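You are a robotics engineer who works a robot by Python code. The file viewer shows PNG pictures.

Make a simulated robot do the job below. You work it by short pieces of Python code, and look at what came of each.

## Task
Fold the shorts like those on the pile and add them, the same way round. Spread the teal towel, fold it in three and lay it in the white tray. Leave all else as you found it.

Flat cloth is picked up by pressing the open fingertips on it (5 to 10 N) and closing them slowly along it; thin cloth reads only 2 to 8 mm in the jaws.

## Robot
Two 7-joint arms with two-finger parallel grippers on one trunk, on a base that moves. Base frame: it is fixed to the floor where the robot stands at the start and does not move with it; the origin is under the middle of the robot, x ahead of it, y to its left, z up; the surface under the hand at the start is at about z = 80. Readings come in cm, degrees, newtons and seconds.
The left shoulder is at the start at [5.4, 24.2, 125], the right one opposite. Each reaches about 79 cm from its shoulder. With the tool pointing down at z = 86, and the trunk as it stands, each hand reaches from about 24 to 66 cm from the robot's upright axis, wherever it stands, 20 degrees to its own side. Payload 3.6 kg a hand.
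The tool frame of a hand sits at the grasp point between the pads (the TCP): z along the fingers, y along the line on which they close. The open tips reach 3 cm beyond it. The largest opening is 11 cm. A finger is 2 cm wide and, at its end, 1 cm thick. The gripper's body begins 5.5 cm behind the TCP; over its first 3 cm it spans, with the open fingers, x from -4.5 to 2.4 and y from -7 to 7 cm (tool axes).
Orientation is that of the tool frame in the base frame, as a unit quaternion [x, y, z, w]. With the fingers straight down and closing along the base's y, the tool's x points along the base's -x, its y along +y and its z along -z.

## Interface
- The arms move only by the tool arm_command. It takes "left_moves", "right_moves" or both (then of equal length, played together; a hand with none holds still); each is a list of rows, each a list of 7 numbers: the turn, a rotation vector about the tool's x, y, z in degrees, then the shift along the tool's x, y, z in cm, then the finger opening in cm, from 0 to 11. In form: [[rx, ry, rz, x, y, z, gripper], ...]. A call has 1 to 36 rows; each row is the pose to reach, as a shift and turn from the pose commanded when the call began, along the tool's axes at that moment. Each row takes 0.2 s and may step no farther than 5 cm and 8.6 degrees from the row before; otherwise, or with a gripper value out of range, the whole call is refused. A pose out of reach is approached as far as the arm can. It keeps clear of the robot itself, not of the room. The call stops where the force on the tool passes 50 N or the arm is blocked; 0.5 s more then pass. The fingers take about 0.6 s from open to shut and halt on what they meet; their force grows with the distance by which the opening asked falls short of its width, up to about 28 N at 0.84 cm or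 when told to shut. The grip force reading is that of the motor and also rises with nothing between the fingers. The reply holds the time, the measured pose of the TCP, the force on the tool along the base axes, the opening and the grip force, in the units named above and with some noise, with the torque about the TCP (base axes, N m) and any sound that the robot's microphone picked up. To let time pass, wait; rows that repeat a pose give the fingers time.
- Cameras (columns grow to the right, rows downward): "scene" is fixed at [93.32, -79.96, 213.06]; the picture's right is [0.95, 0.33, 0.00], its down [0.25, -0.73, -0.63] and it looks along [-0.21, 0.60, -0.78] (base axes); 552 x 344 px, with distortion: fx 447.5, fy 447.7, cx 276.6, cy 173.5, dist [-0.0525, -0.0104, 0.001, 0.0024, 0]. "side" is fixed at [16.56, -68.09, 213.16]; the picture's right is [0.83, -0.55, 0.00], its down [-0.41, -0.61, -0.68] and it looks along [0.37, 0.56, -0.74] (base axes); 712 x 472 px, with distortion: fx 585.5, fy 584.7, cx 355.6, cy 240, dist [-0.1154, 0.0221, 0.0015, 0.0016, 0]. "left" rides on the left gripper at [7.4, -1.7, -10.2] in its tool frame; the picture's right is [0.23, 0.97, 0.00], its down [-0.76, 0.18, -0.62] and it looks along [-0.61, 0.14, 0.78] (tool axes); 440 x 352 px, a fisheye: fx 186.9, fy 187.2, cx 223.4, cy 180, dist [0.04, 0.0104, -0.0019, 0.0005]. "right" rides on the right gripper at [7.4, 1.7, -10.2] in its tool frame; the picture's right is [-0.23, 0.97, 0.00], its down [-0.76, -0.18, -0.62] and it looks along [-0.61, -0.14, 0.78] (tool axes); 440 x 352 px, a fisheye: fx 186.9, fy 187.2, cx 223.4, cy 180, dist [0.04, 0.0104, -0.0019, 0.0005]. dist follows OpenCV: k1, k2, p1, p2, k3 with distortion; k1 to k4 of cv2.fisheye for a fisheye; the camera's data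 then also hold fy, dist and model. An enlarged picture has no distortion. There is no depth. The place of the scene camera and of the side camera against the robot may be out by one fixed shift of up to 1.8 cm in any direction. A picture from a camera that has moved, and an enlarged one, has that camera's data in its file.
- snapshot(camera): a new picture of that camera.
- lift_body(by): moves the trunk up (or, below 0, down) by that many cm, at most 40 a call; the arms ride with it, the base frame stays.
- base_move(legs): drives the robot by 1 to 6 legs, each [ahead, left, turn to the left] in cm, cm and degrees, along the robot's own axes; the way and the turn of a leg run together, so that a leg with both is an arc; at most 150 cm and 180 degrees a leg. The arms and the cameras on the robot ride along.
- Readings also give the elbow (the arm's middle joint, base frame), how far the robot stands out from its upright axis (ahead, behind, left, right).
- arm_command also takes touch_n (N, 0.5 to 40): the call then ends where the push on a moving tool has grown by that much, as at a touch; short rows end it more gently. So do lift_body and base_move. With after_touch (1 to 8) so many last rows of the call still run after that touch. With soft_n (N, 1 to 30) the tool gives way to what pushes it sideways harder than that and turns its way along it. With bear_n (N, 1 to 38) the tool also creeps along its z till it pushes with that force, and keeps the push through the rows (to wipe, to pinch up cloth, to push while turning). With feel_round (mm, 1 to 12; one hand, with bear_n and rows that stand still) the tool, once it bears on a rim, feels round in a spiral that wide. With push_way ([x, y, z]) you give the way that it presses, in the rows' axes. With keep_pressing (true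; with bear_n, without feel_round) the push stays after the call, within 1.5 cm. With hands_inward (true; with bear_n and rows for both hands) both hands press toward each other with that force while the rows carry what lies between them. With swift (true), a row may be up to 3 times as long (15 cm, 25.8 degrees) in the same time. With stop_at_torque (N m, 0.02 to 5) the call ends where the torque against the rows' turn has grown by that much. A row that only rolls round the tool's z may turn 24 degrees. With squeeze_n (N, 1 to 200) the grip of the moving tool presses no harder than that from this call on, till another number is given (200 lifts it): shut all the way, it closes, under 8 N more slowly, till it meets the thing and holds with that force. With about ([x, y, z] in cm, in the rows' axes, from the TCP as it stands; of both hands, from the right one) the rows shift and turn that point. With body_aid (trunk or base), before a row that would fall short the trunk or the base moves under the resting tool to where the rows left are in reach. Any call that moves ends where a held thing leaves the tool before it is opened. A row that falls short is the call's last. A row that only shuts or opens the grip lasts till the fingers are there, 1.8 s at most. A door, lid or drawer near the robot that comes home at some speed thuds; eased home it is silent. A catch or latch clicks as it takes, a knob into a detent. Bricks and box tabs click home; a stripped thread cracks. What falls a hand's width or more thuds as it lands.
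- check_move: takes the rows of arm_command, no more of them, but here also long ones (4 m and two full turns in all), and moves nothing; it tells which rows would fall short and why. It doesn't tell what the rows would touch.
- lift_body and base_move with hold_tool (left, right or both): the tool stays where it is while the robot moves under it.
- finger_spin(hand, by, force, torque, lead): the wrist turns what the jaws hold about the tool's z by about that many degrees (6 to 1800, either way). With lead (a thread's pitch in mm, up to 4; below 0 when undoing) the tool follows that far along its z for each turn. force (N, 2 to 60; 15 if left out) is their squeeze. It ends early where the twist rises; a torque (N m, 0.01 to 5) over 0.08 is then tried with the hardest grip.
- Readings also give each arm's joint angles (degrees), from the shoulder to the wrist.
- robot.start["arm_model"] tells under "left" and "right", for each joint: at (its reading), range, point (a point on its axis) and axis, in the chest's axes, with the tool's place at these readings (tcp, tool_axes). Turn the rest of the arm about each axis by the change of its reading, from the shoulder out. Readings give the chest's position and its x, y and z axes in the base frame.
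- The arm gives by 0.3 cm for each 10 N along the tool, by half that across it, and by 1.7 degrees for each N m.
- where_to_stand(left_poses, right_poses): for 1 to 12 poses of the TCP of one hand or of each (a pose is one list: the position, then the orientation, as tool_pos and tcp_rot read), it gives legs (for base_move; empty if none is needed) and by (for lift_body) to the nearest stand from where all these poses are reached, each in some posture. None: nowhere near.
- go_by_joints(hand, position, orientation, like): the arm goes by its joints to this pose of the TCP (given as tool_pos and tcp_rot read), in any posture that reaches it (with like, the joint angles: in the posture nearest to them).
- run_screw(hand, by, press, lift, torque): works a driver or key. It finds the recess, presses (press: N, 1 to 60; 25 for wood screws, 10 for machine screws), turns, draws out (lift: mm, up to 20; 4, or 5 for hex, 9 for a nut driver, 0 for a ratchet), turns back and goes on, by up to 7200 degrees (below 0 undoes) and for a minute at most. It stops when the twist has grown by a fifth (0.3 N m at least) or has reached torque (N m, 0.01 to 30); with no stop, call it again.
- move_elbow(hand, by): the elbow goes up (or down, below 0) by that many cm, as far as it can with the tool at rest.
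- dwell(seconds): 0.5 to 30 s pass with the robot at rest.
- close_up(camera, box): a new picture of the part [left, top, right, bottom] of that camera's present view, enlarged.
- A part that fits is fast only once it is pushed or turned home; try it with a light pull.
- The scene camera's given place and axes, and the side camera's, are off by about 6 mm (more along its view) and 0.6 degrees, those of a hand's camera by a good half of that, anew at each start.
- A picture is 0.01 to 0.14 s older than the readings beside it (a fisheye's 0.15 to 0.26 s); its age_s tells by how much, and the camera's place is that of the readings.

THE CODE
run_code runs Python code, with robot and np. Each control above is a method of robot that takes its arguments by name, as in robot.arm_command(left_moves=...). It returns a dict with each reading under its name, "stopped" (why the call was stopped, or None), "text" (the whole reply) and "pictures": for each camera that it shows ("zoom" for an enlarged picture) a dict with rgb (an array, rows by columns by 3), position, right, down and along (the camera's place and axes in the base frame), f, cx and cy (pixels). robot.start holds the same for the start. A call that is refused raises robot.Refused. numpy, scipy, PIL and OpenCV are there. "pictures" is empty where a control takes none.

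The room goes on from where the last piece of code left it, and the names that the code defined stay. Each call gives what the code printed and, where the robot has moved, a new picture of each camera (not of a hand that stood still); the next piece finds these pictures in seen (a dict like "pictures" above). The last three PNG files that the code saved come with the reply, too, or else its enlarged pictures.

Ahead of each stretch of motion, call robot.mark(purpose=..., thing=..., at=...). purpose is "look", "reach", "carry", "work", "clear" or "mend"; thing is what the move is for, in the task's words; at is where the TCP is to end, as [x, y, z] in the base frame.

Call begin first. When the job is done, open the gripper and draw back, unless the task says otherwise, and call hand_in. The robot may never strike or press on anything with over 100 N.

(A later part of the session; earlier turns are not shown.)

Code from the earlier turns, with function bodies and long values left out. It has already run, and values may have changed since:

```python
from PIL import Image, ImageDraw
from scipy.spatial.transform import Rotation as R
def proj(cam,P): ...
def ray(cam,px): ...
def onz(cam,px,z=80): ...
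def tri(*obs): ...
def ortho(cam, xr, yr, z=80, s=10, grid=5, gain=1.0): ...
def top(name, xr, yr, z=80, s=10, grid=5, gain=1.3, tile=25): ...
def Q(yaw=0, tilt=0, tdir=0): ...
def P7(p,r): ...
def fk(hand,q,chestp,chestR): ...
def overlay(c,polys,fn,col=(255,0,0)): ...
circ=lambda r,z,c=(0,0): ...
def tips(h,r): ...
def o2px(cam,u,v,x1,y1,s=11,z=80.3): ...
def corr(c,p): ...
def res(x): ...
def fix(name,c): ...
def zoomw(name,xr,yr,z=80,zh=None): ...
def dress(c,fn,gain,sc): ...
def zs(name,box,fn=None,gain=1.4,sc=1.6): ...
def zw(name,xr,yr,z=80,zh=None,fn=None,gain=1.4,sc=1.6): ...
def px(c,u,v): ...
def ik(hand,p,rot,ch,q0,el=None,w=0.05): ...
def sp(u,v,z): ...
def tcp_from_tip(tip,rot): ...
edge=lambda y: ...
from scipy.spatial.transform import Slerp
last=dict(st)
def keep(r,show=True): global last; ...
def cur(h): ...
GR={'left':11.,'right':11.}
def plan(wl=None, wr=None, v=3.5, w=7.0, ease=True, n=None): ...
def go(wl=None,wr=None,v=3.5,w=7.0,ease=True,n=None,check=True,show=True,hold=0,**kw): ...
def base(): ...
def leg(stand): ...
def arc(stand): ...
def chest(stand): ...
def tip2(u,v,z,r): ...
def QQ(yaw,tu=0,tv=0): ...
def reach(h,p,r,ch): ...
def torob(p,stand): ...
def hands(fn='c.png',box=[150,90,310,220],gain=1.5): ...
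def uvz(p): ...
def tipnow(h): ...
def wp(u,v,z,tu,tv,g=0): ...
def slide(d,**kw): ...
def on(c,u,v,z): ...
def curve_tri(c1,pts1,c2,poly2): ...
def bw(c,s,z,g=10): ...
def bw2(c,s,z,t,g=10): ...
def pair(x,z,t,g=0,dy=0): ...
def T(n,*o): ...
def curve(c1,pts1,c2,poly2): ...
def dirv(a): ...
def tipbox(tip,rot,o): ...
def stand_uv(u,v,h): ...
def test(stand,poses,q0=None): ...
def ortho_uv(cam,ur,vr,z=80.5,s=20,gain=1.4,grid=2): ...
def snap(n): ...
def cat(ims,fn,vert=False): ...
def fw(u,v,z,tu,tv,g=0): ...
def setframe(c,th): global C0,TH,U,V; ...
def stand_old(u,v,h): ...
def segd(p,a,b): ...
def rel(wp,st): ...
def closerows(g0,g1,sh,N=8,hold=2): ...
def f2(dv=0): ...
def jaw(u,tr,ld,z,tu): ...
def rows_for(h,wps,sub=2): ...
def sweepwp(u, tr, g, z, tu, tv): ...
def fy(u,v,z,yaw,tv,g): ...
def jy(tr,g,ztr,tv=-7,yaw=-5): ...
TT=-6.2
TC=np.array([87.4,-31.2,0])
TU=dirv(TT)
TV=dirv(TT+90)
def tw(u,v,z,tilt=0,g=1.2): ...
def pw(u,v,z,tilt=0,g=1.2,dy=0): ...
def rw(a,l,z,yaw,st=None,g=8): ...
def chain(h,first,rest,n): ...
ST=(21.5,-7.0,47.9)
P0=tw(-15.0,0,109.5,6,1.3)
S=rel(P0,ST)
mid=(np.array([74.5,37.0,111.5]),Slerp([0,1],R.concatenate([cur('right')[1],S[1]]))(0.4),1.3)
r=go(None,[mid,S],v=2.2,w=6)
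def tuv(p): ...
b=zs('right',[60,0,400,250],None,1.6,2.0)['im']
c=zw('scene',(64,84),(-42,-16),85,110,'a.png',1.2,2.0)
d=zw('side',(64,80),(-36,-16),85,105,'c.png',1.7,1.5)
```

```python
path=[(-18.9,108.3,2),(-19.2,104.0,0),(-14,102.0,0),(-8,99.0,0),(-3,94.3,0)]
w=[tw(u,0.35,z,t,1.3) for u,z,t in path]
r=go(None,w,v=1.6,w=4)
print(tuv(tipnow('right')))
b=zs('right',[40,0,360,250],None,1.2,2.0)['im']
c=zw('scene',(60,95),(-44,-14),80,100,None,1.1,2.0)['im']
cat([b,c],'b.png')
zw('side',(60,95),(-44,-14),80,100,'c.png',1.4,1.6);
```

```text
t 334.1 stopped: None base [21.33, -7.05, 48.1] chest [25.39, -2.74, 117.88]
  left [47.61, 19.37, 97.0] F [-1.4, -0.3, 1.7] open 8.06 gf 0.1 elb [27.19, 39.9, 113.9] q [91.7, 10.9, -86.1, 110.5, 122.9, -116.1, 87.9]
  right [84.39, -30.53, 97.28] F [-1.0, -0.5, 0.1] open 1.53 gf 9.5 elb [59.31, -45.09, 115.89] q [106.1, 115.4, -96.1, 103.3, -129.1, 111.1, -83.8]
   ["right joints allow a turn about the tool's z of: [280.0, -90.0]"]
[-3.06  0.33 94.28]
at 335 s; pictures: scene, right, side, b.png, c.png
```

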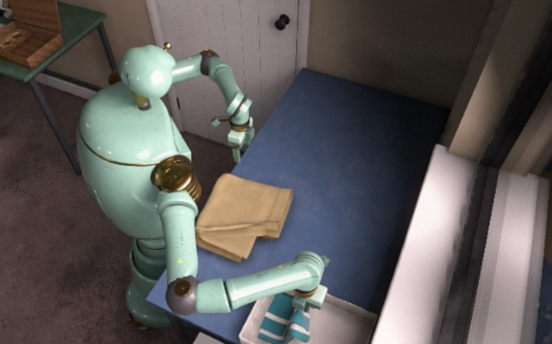

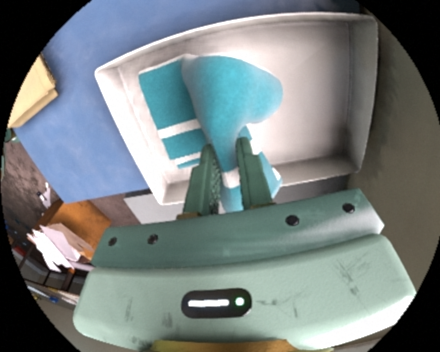

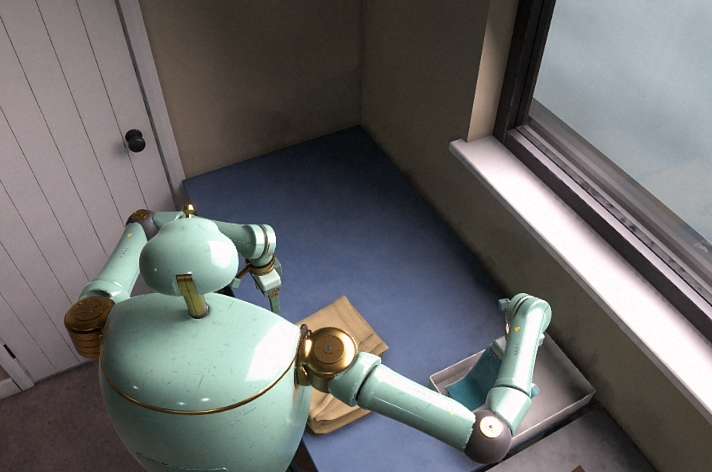

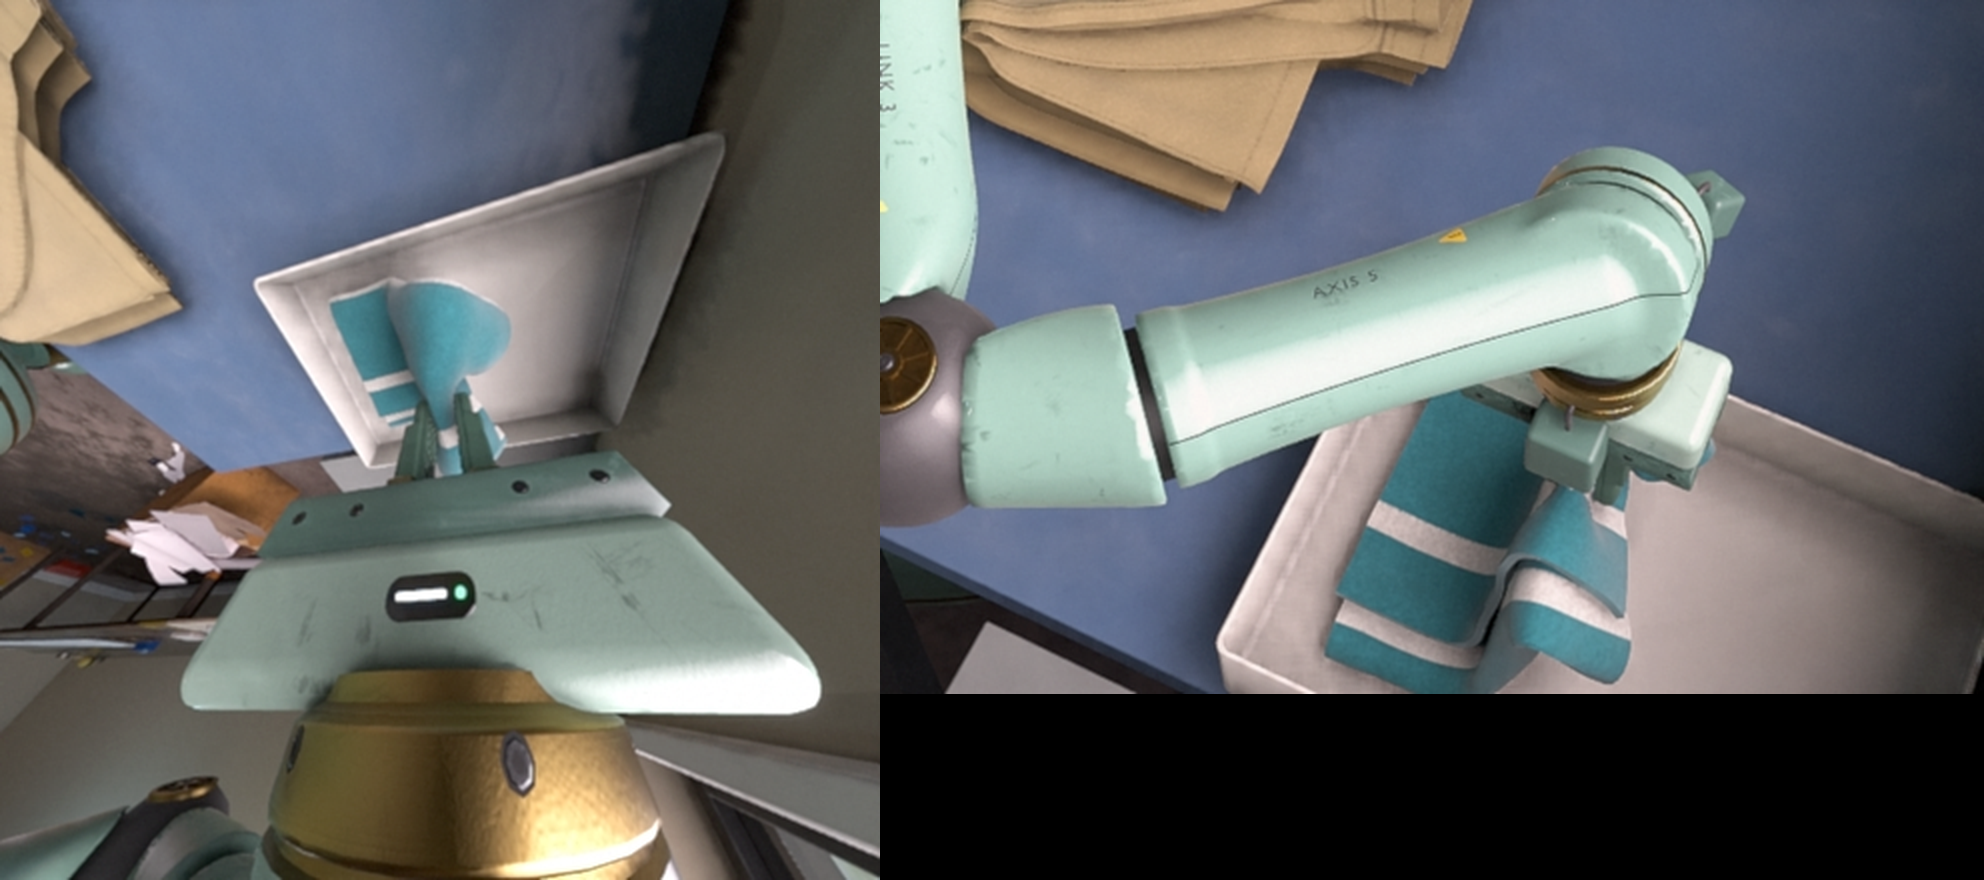

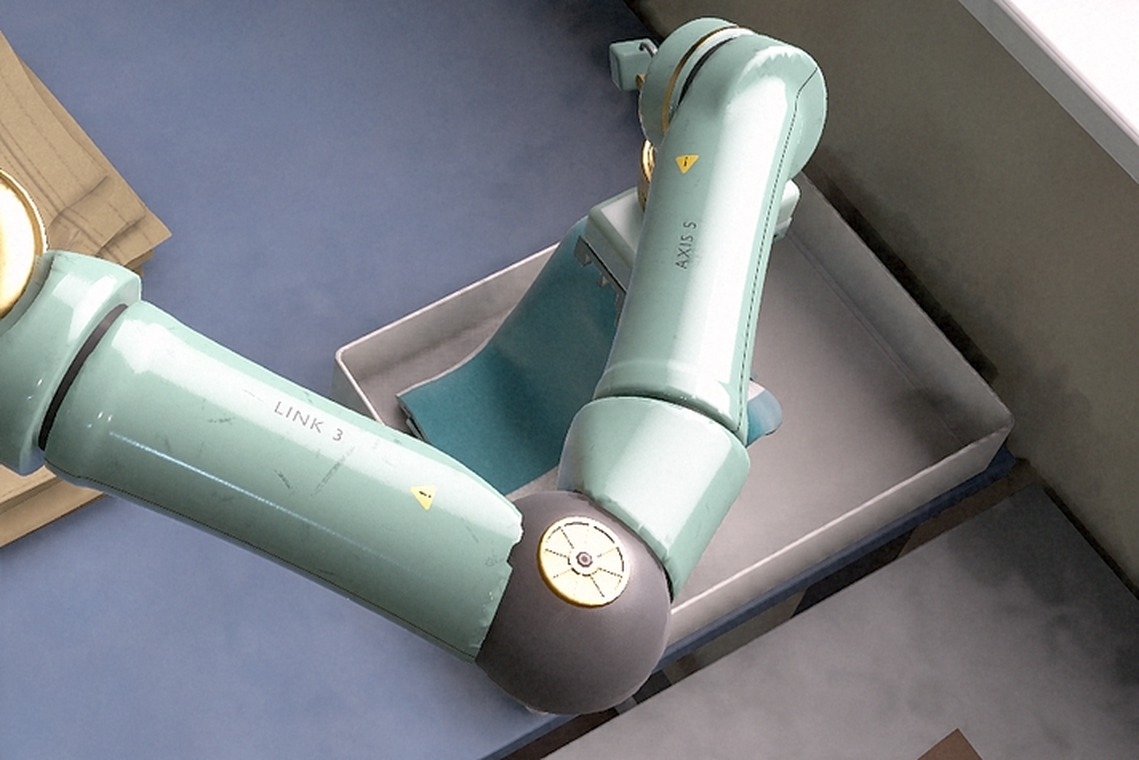

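```python
setframe(TC,TT)
r=snap('right'); s=zw('scene',(66,100),(-44,-16),80,84); s2=zw('side',(66,106),(-46,-16),80,84)
cat([ortho_uv(r,(-19,19),(-13,13),81.3,22,1.0),ortho_uv(s,(-19,19),(-13,13),81.3,22,1.0),ortho_uv(s2,(-19,19),(-13,13),81.3,22,1.3)],'a.png')
```

```text
at 335 s; pictures: a.png
```

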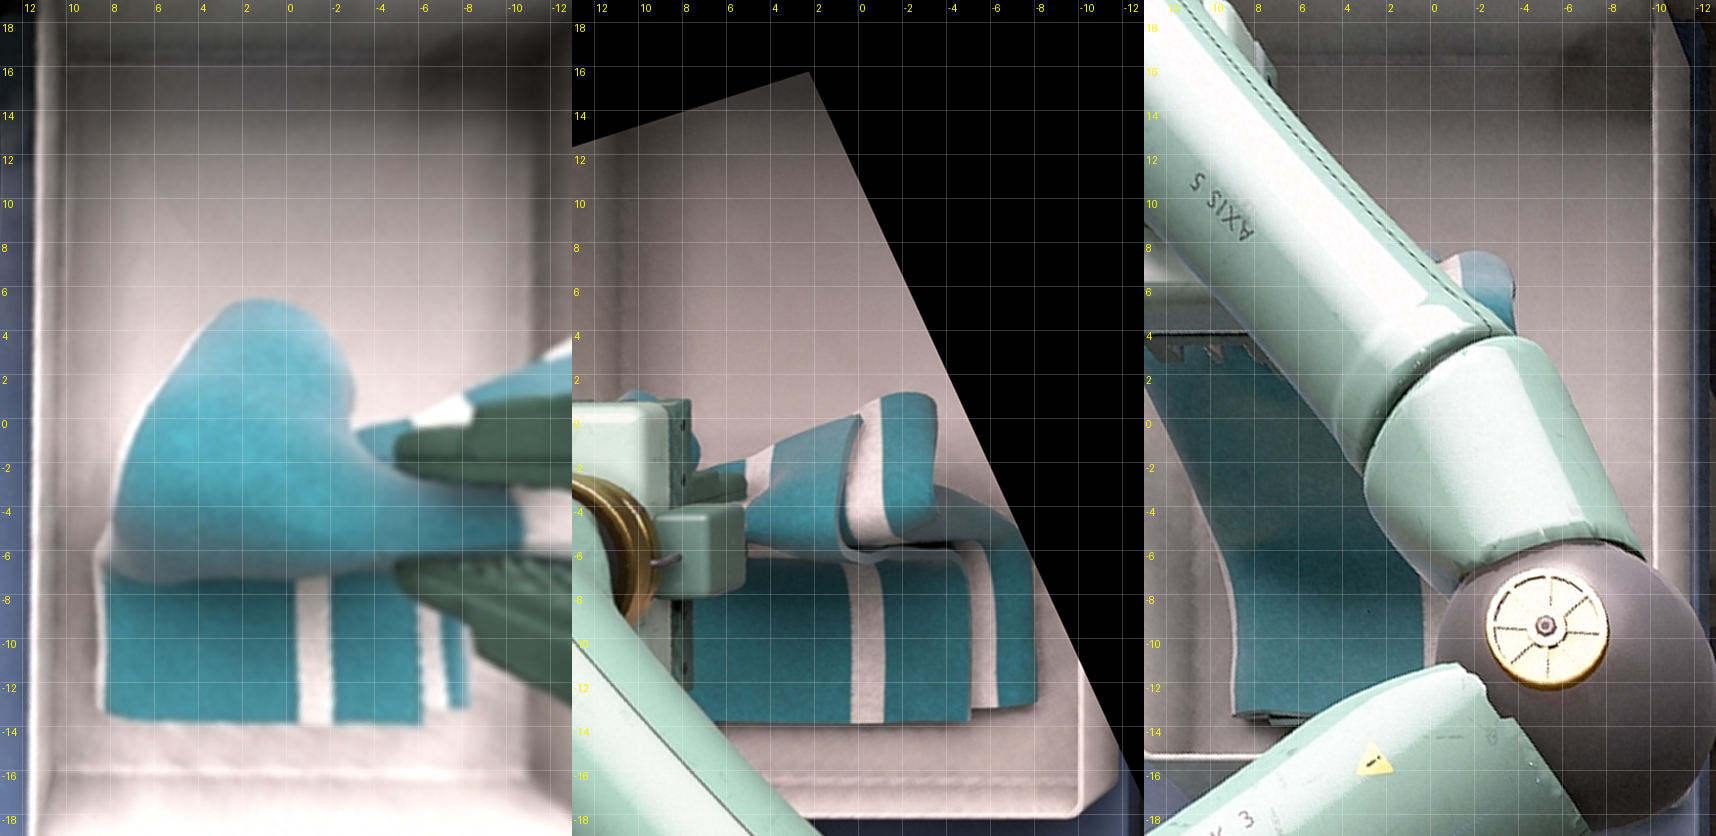

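```python
path=[(0.5,90.5),(4.0,86.4),(6.4,83.4),(7.2,82.1)]
w=[tw(u,0.35,z,0,1.3) for u,z in path]
r=go(None,w,v=1.4,w=4)
print(tuv(tipnow('right')))
b=zs('right',[10,0,360,260],None,1.1,2.0)['im']
c=zw('scene',(66,104),(-42,-16),80,86,None,1.1,2.0)['im']
cat([b,c],'b.png')
zw('side',(66,106),(-44,-16),80,95,'c.png',1.4,1.6);
```

```text
t 338.0 stopped: None base [21.33, -7.05, 48.1] chest [25.36, -2.73, 117.91]
  left [47.59, 19.39, 97.0] F [-1.5, -0.4, 1.1] open 8.06 gf 0.1 elb [27.19, 39.9, 113.9] q [91.7, 10.9, -86.1, 110.4, 122.8, -116.1, 87.8]
  right [94.65, -31.56, 85.23] F [-1.3, -0.6, 3.9] open 1.56 gf 9.5 elb [68.82, -37.31, 116.0] q [112.0, 92.1, -130.9, 65.3, -99.3, 76.3, -86.7]
   ["right joints allow a turn about the tool's z of: [250.0, -80.0]"]
[ 7.24  0.43 82.23]
at 338 s; pictures: scene, right, side, b.png, c.png
```

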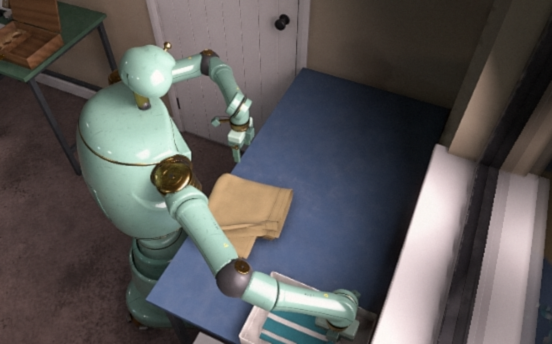

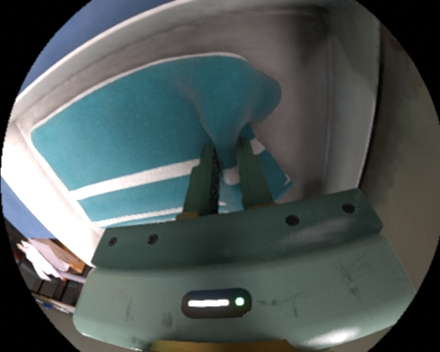

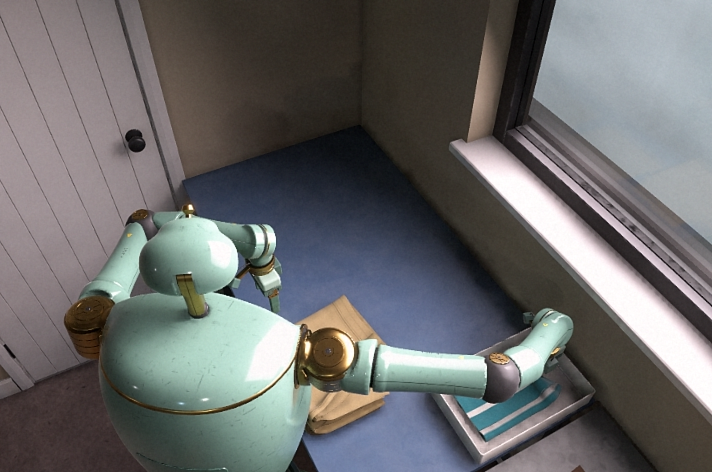

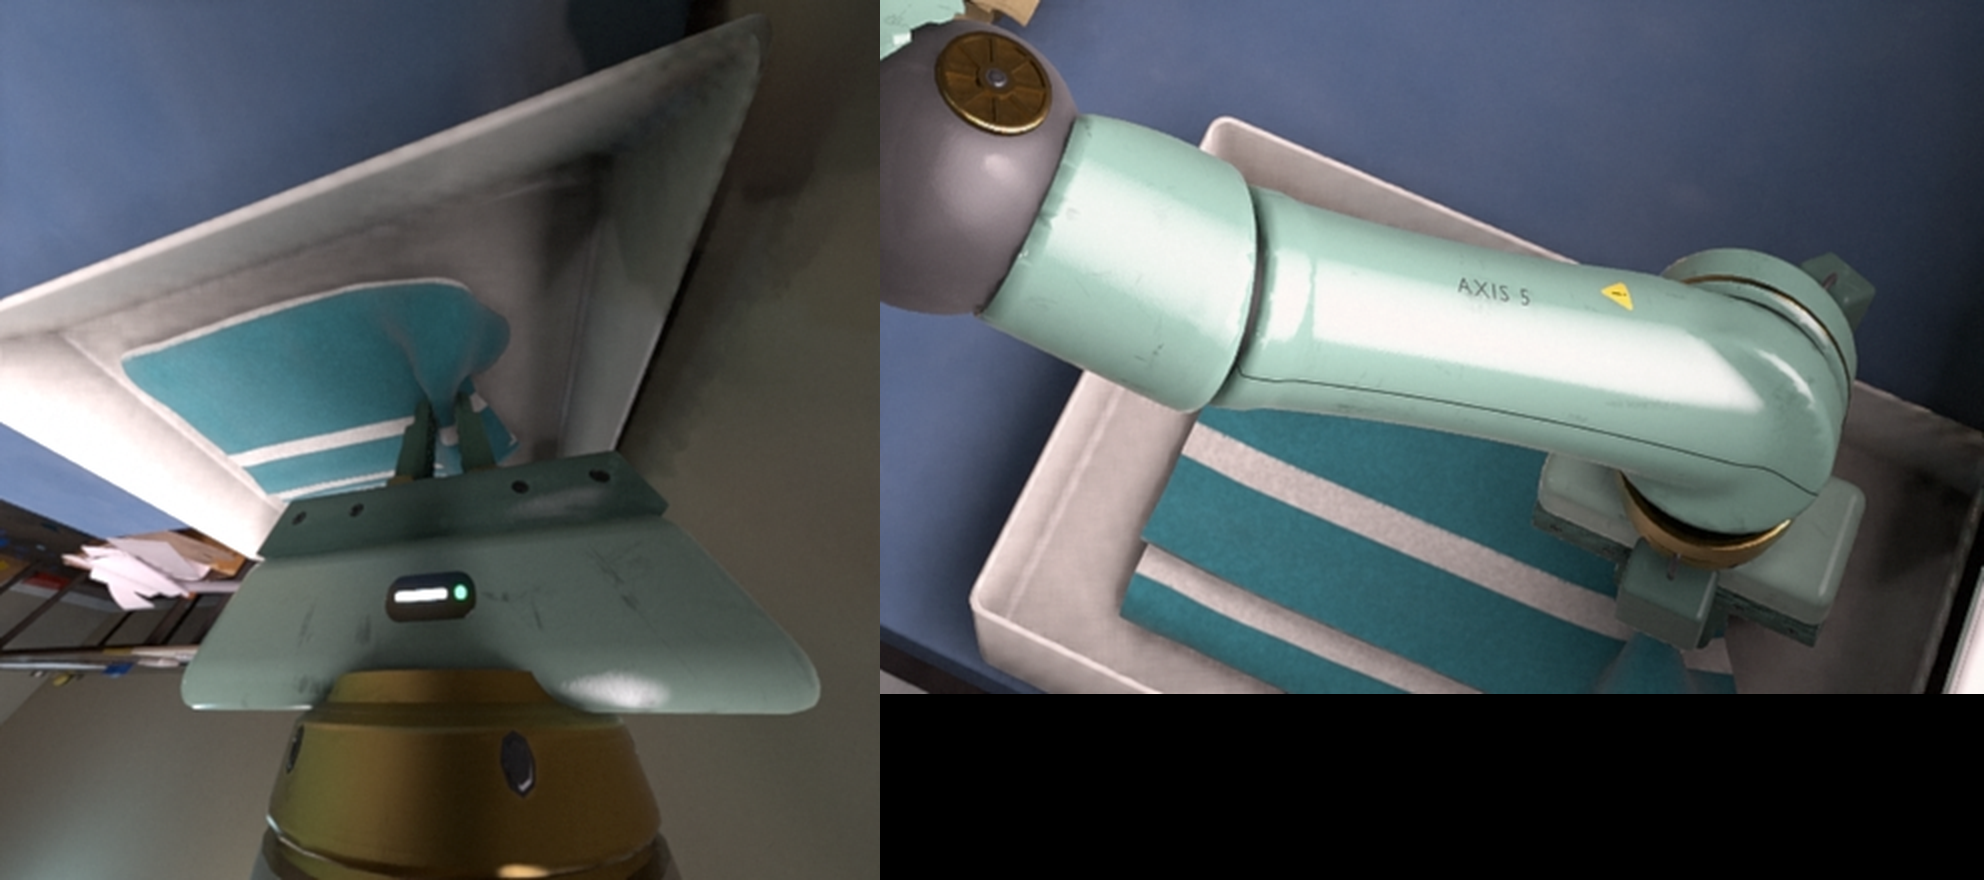

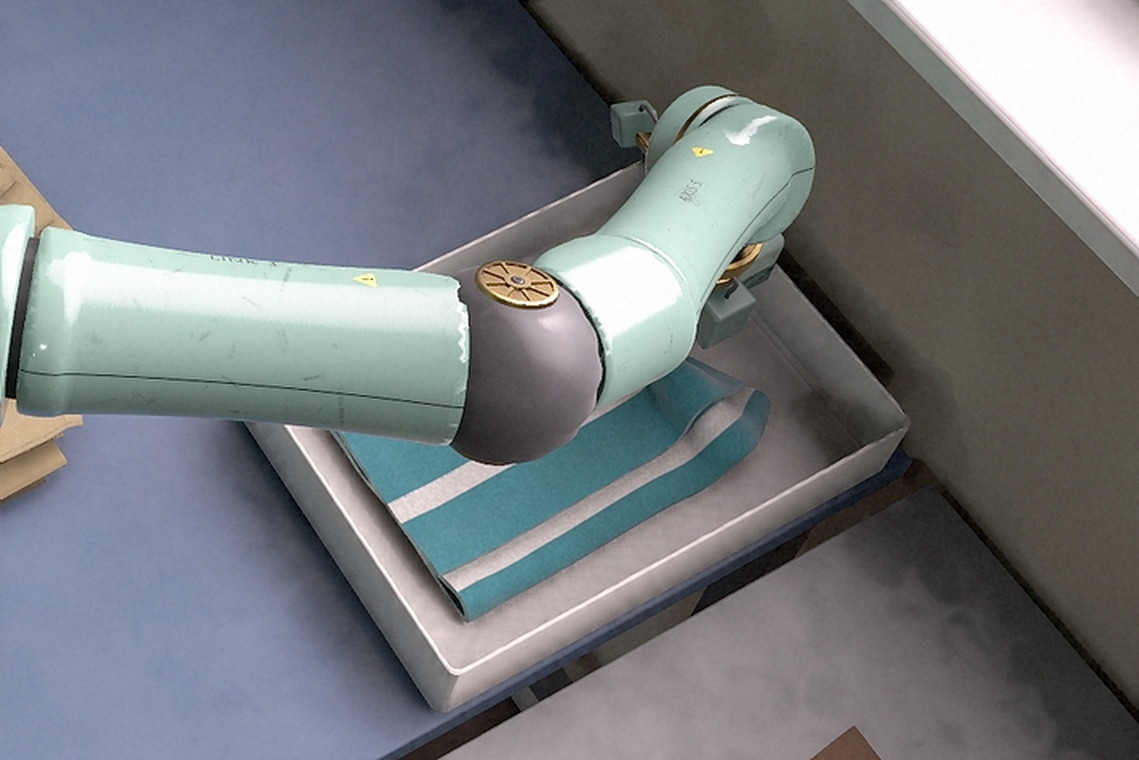

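```python
b=zs('right',[170,35,320,225],None,1.9,2.2)['im']
d=zw('side',(90,104),(-42,-28),80,86,None,1.8,1.5)['im']
cat([b,d],'b.png')
zs('scene',[300,290,380,344],'a.png',1.6,2.0);
```

```text
at 338 s; pictures: a.png
```

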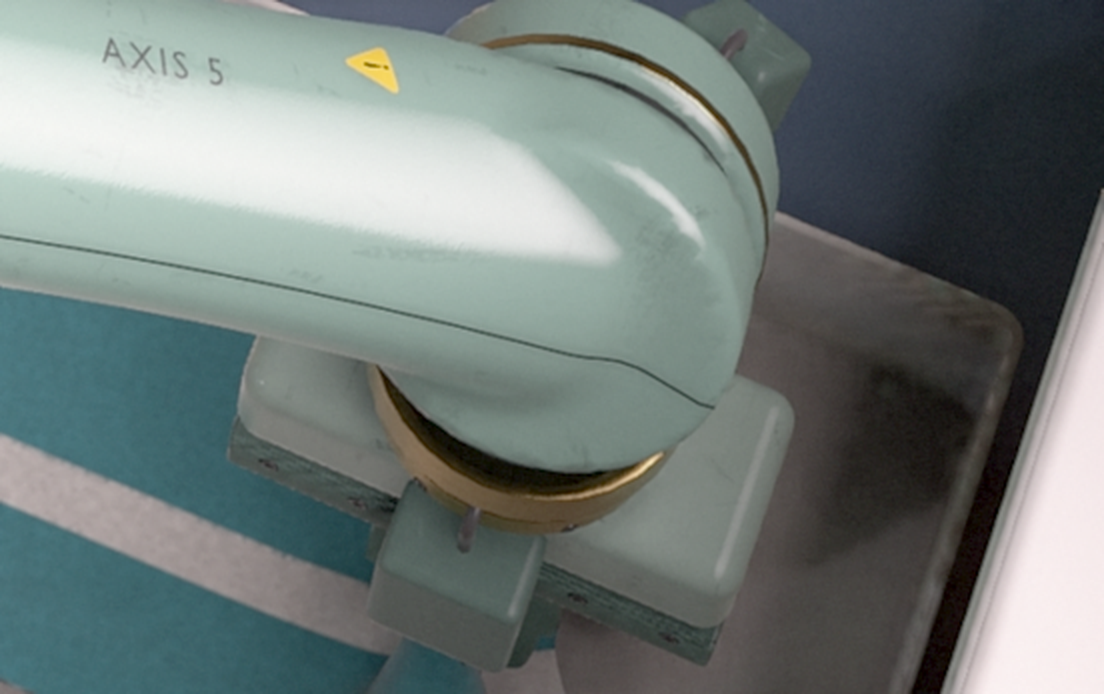

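View b.png

```text
The path b.png is not an absolute path, it should start with `/`. Maybe you meant /b.png?
```

```python
import os; print(os.getcwd(), b.size, d.size)
b.save('r1.png'); d.save('r2.png')
```

```text
/workdir/runs/start0 (968, 968) (1068, 712)
at 338 s; pictures: r1.png, r2.png
```

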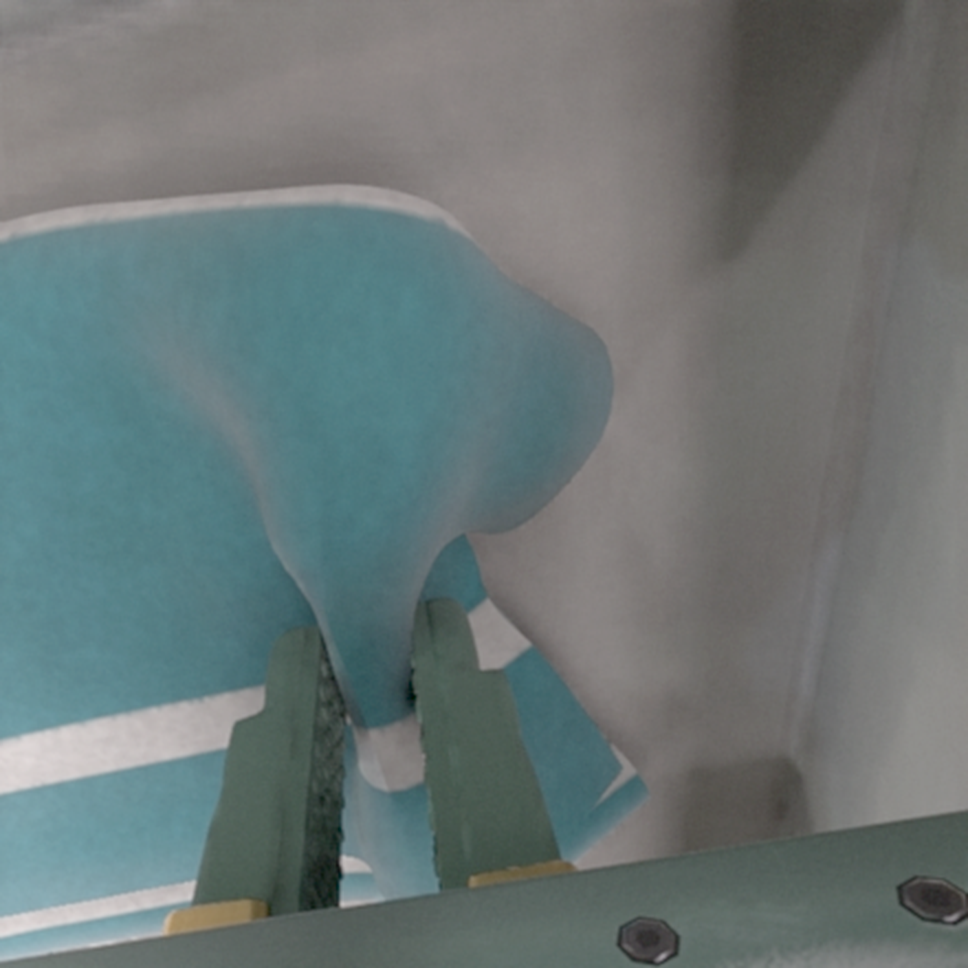

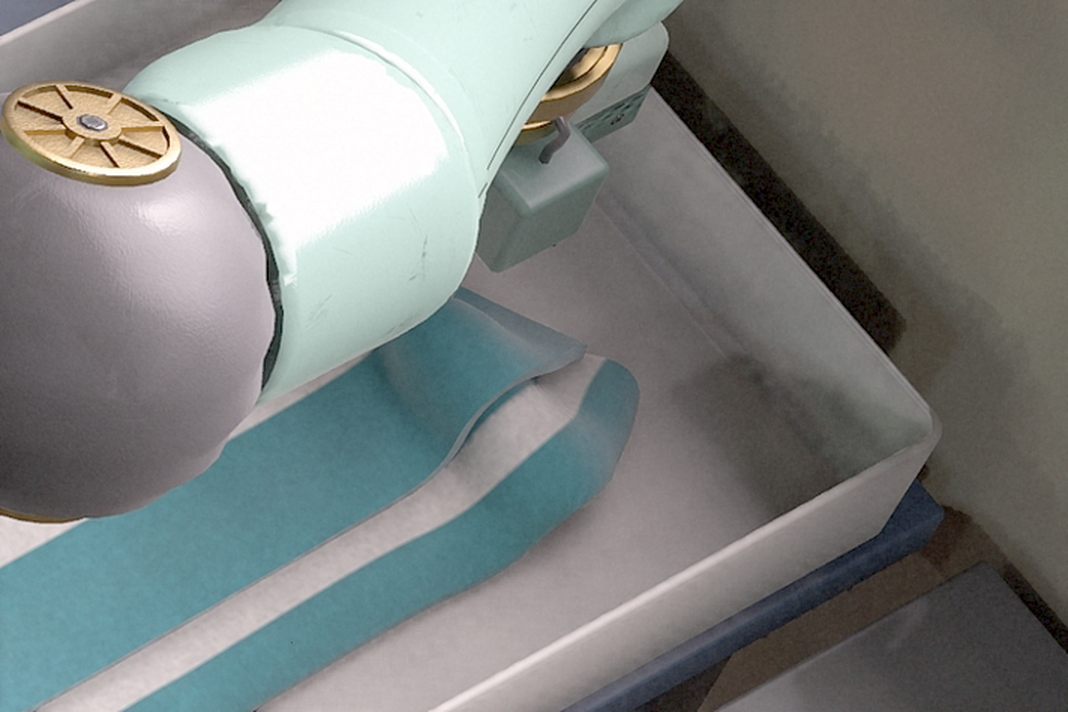

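```python
robot.mark(purpose="clear",thing="teal towel",at=[float(x) for x in tw(9.6,0.35,81.4)[0]])
print(cur('right')[1].apply([0,1,0]).round(2))
N=9; g0,g1=1.5,6.4
rows=[[0,0,0,0,(g1-g0)/2*(i+1)/N,0,g0+(g1-g0)*(i+1)/N] for i in range(N)]
c=robot.check_move(right_moves=rows)['text']; print(c)
keep(robot.arm_command(right_moves=[[0,0,0,0,0,0,1.3]]*2+rows,bear_n=7)); GR['right']=g1
print(tuv(tipnow('right')))
b=zs('right',[100,20,340,240],None,1.8,2.0)['im']
d=zw('side',(80,104),(-42,-22),80,86,None,1.8,1.4)['im']
cat([b,d],'r1.png')
r=snap('right'); ortho_uv(r,(-19,19),(-13,13),81.5,22,1.5).save('r2.png')
```

```text
[ 0.99 -0.11 -0.  ]
every row is in reach
t 340.5 stopped: None base [21.33, -7.05, 48.1] chest [25.33, -2.71, 117.91]
  left [47.57, 19.4, 97.0] F [-1.8, -0.3, 1.3] open 8.06 gf 0.0 elb [27.19, 39.9, 113.9] q [91.7, 10.9, -86.1, 110.4, 122.8, -116.1, 87.8]
  right [96.96, -31.84, 84.65] F [-2.4, -0.2, 5.1] open 6.46 gf 0.0 elb [71.1, -34.11, 116.3] q [105.8, 84.2, -133.8, 53.4, -85.2, 73.1, -93.9]
   ["right joints allow a turn about the tool's z of: [260.0, -80.0]"]
[ 9.55  0.4  81.65]
at 341 s; pictures: scene, right, side, r1.png, r2.png
```

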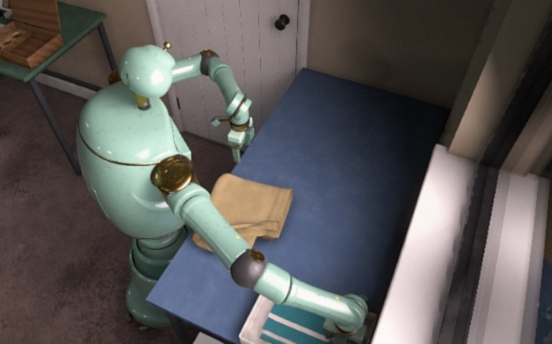

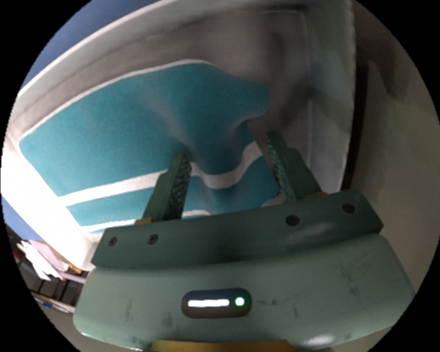

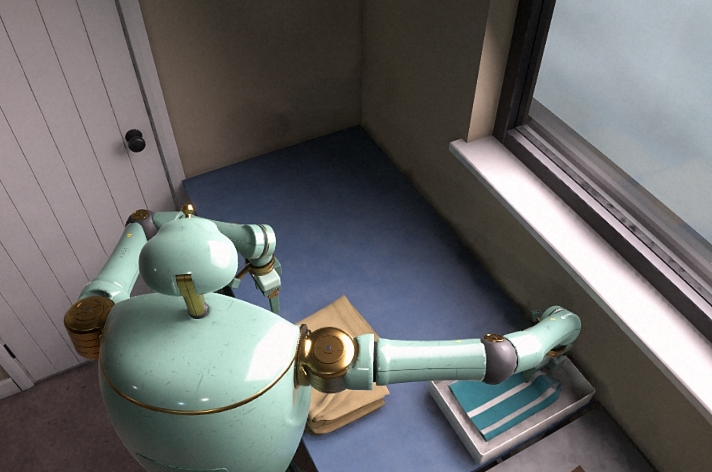

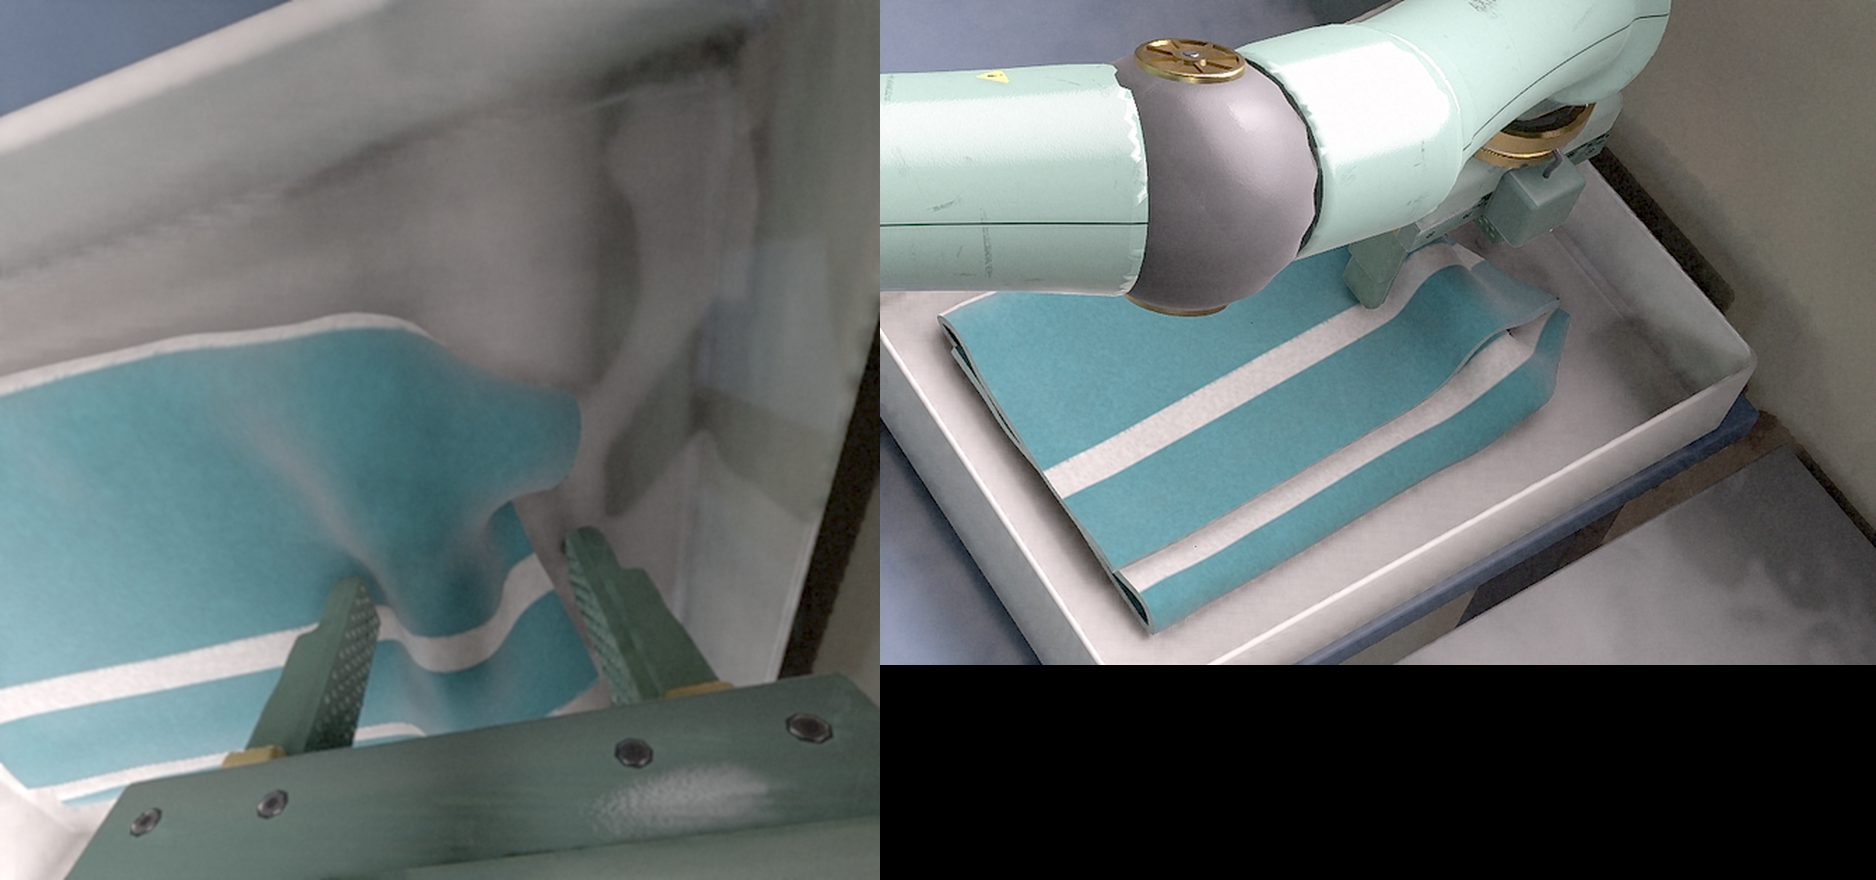

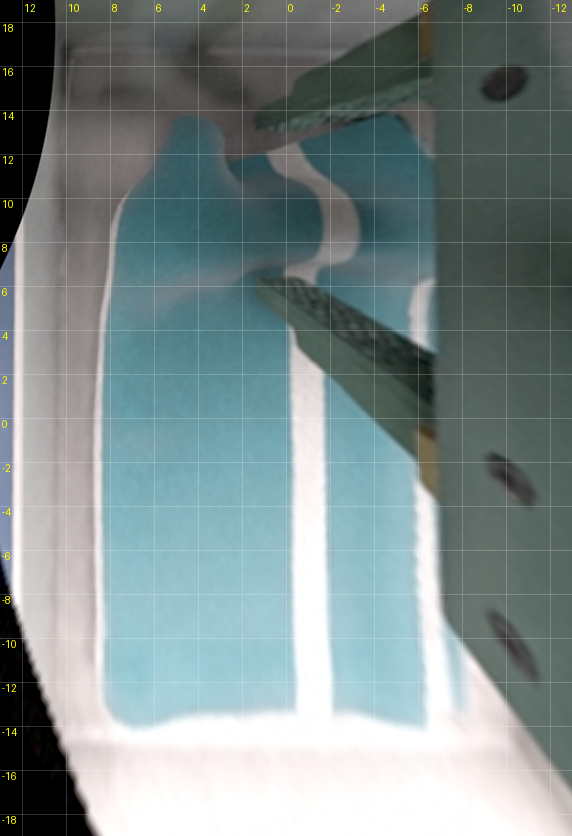

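```python
print(last['right_wrist_torque'], np.degrees(np.arcsin(cur('right')[1].apply([0,1,0])[2])))
w=[tw(9.4,0.35,82.9,0,6.3),tw(8.3,0.35,83.0,-2,4.6),tw(8.3,0.35,81.7,-2,4.6)]
print('outer finger lower by',-4.6*w[-1][1].apply([0,1,0])[2])
robot.mark(purpose="mend",thing="teal towel",at=[float(x) for x in w[-1][0]])
if go(None,w,v=0.8,w=2,show=False):
    keep(robot.arm_command(right_moves=[[0,0,0,0,0,0,4.6]]*5,bear_n=9))
print(tuv(tipnow('right')),last['right_wrist_torque'])
b=zs('right',[120,20,340,240],None,1.8,2.0)['im']
d=zw('side',(80,104),(-42,-22),80,86,None,1.8,1.4)['im']
cat([b,d],'r1.png')
```

```text
[0.06, 0.0, 0.03] -0.49380252814747894
outer finger lower by 0.16053768483150443
t 343.7 stopped: None base [21.33, -7.05, 48.1] chest [25.32, -2.73, 117.91]
  left [47.57, 19.39, 97.01] F [-1.5, 0.0, 1.2] open 8.06 gf 0.2 elb [27.19, 39.9, 113.9] q [91.6, 10.9, -86.1, 110.4, 122.8, -116.1, 87.8]
  right [95.82, -31.74, 84.36] F [0.4, -1.3, 7.2] open 4.52 gf 0.0 elb [70.6, -34.9, 116.2] q [106.5, 86.1, -133.0, 56.7, -88.0, 74.0, -91.8]
   ["right joints allow a turn about the tool's z of: [260.0, -80.0]"]
[ 8.35  0.39 81.36] [0.05, -0.05, 0.04]
at 344 s; pictures: scene, right, side, r1.png
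```

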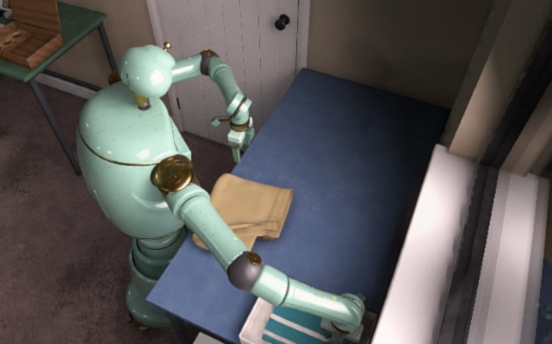

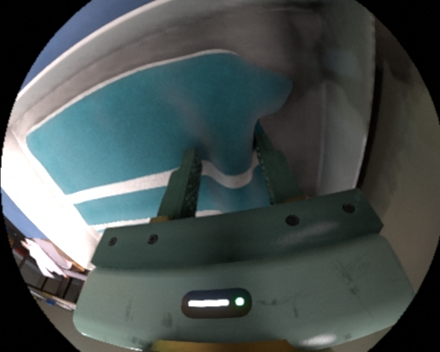

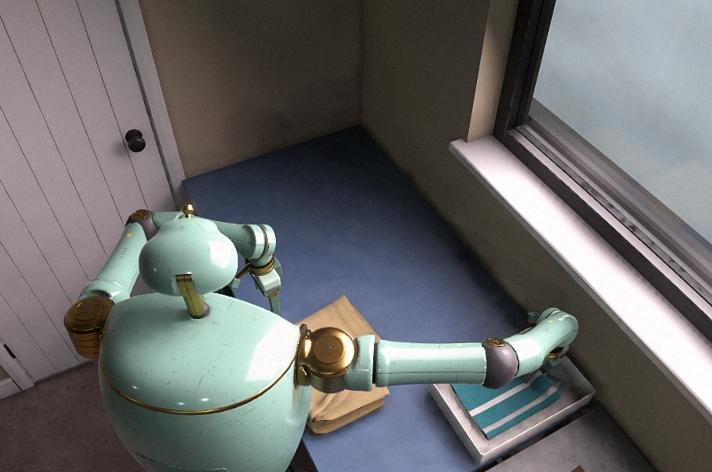

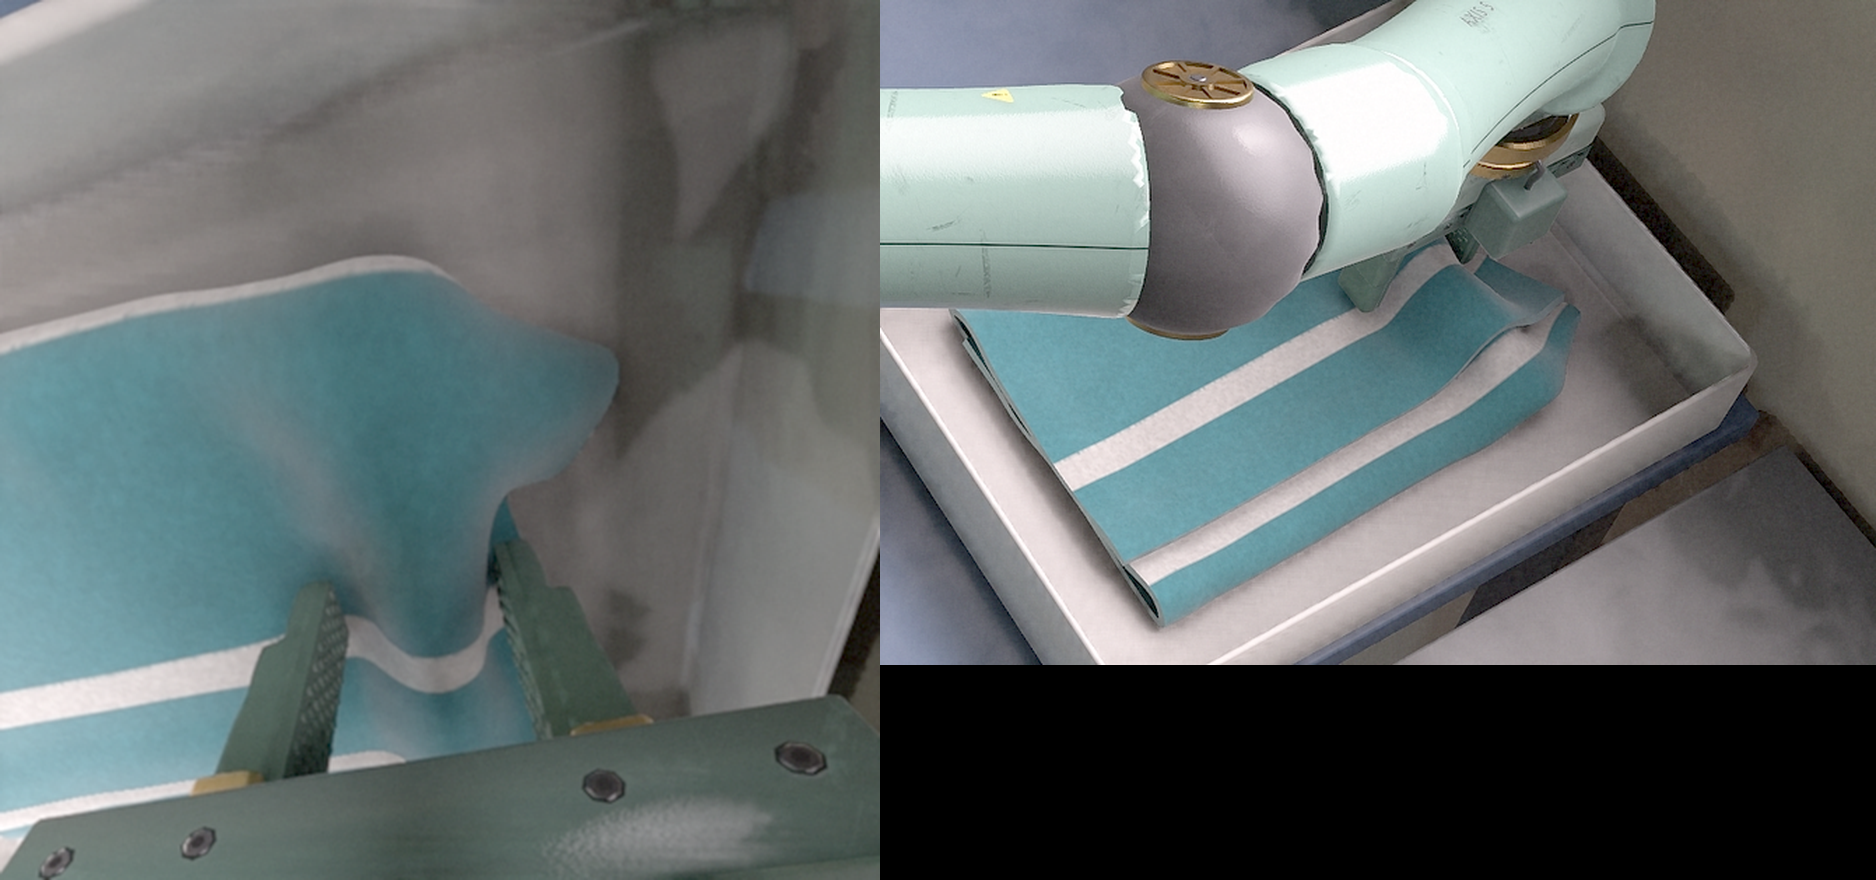

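```python
print({k:last[k] for k in last if k.startswith('right')})
print(tuv(tipnow('right')))
a=zw('scene',(72,103),(-52,-12),z=81,fn='r1.png')
b=zw('side',(72,103),(-52,-12),z=81,fn='r2.png')
c=snap('right'); Image.fromarray(c['rgb']).resize((880,704),Image.BICUBIC).save('r3.png')
```

```text
{'right_tool_pos': [95.82, -31.74, 84.36], 'right_tcp_rot': [0.747, 0.665, -0.007, -0.012], 'right_force': [0.4, -1.3, 7.2], 'right_wrist_torque': [0.05, -0.05, 0.04], 'right_opening': 4.52, 'right_gripper_force': 0.0, 'right_joint angles': [106.5, 86.1, -133.0, 56.7, -88.0, 74.0, -91.8], 'right_elbow': [70.6, -34.9, 116.2], "right joints allow a turn about the tool's z of": [260.0, -80.0], 'right_mean force': [-0.26, -0.97, 5.69]}
[ 8.35  0.39 81.36]
at 344 s; pictures: r1.png, r2.png, r3.png
```

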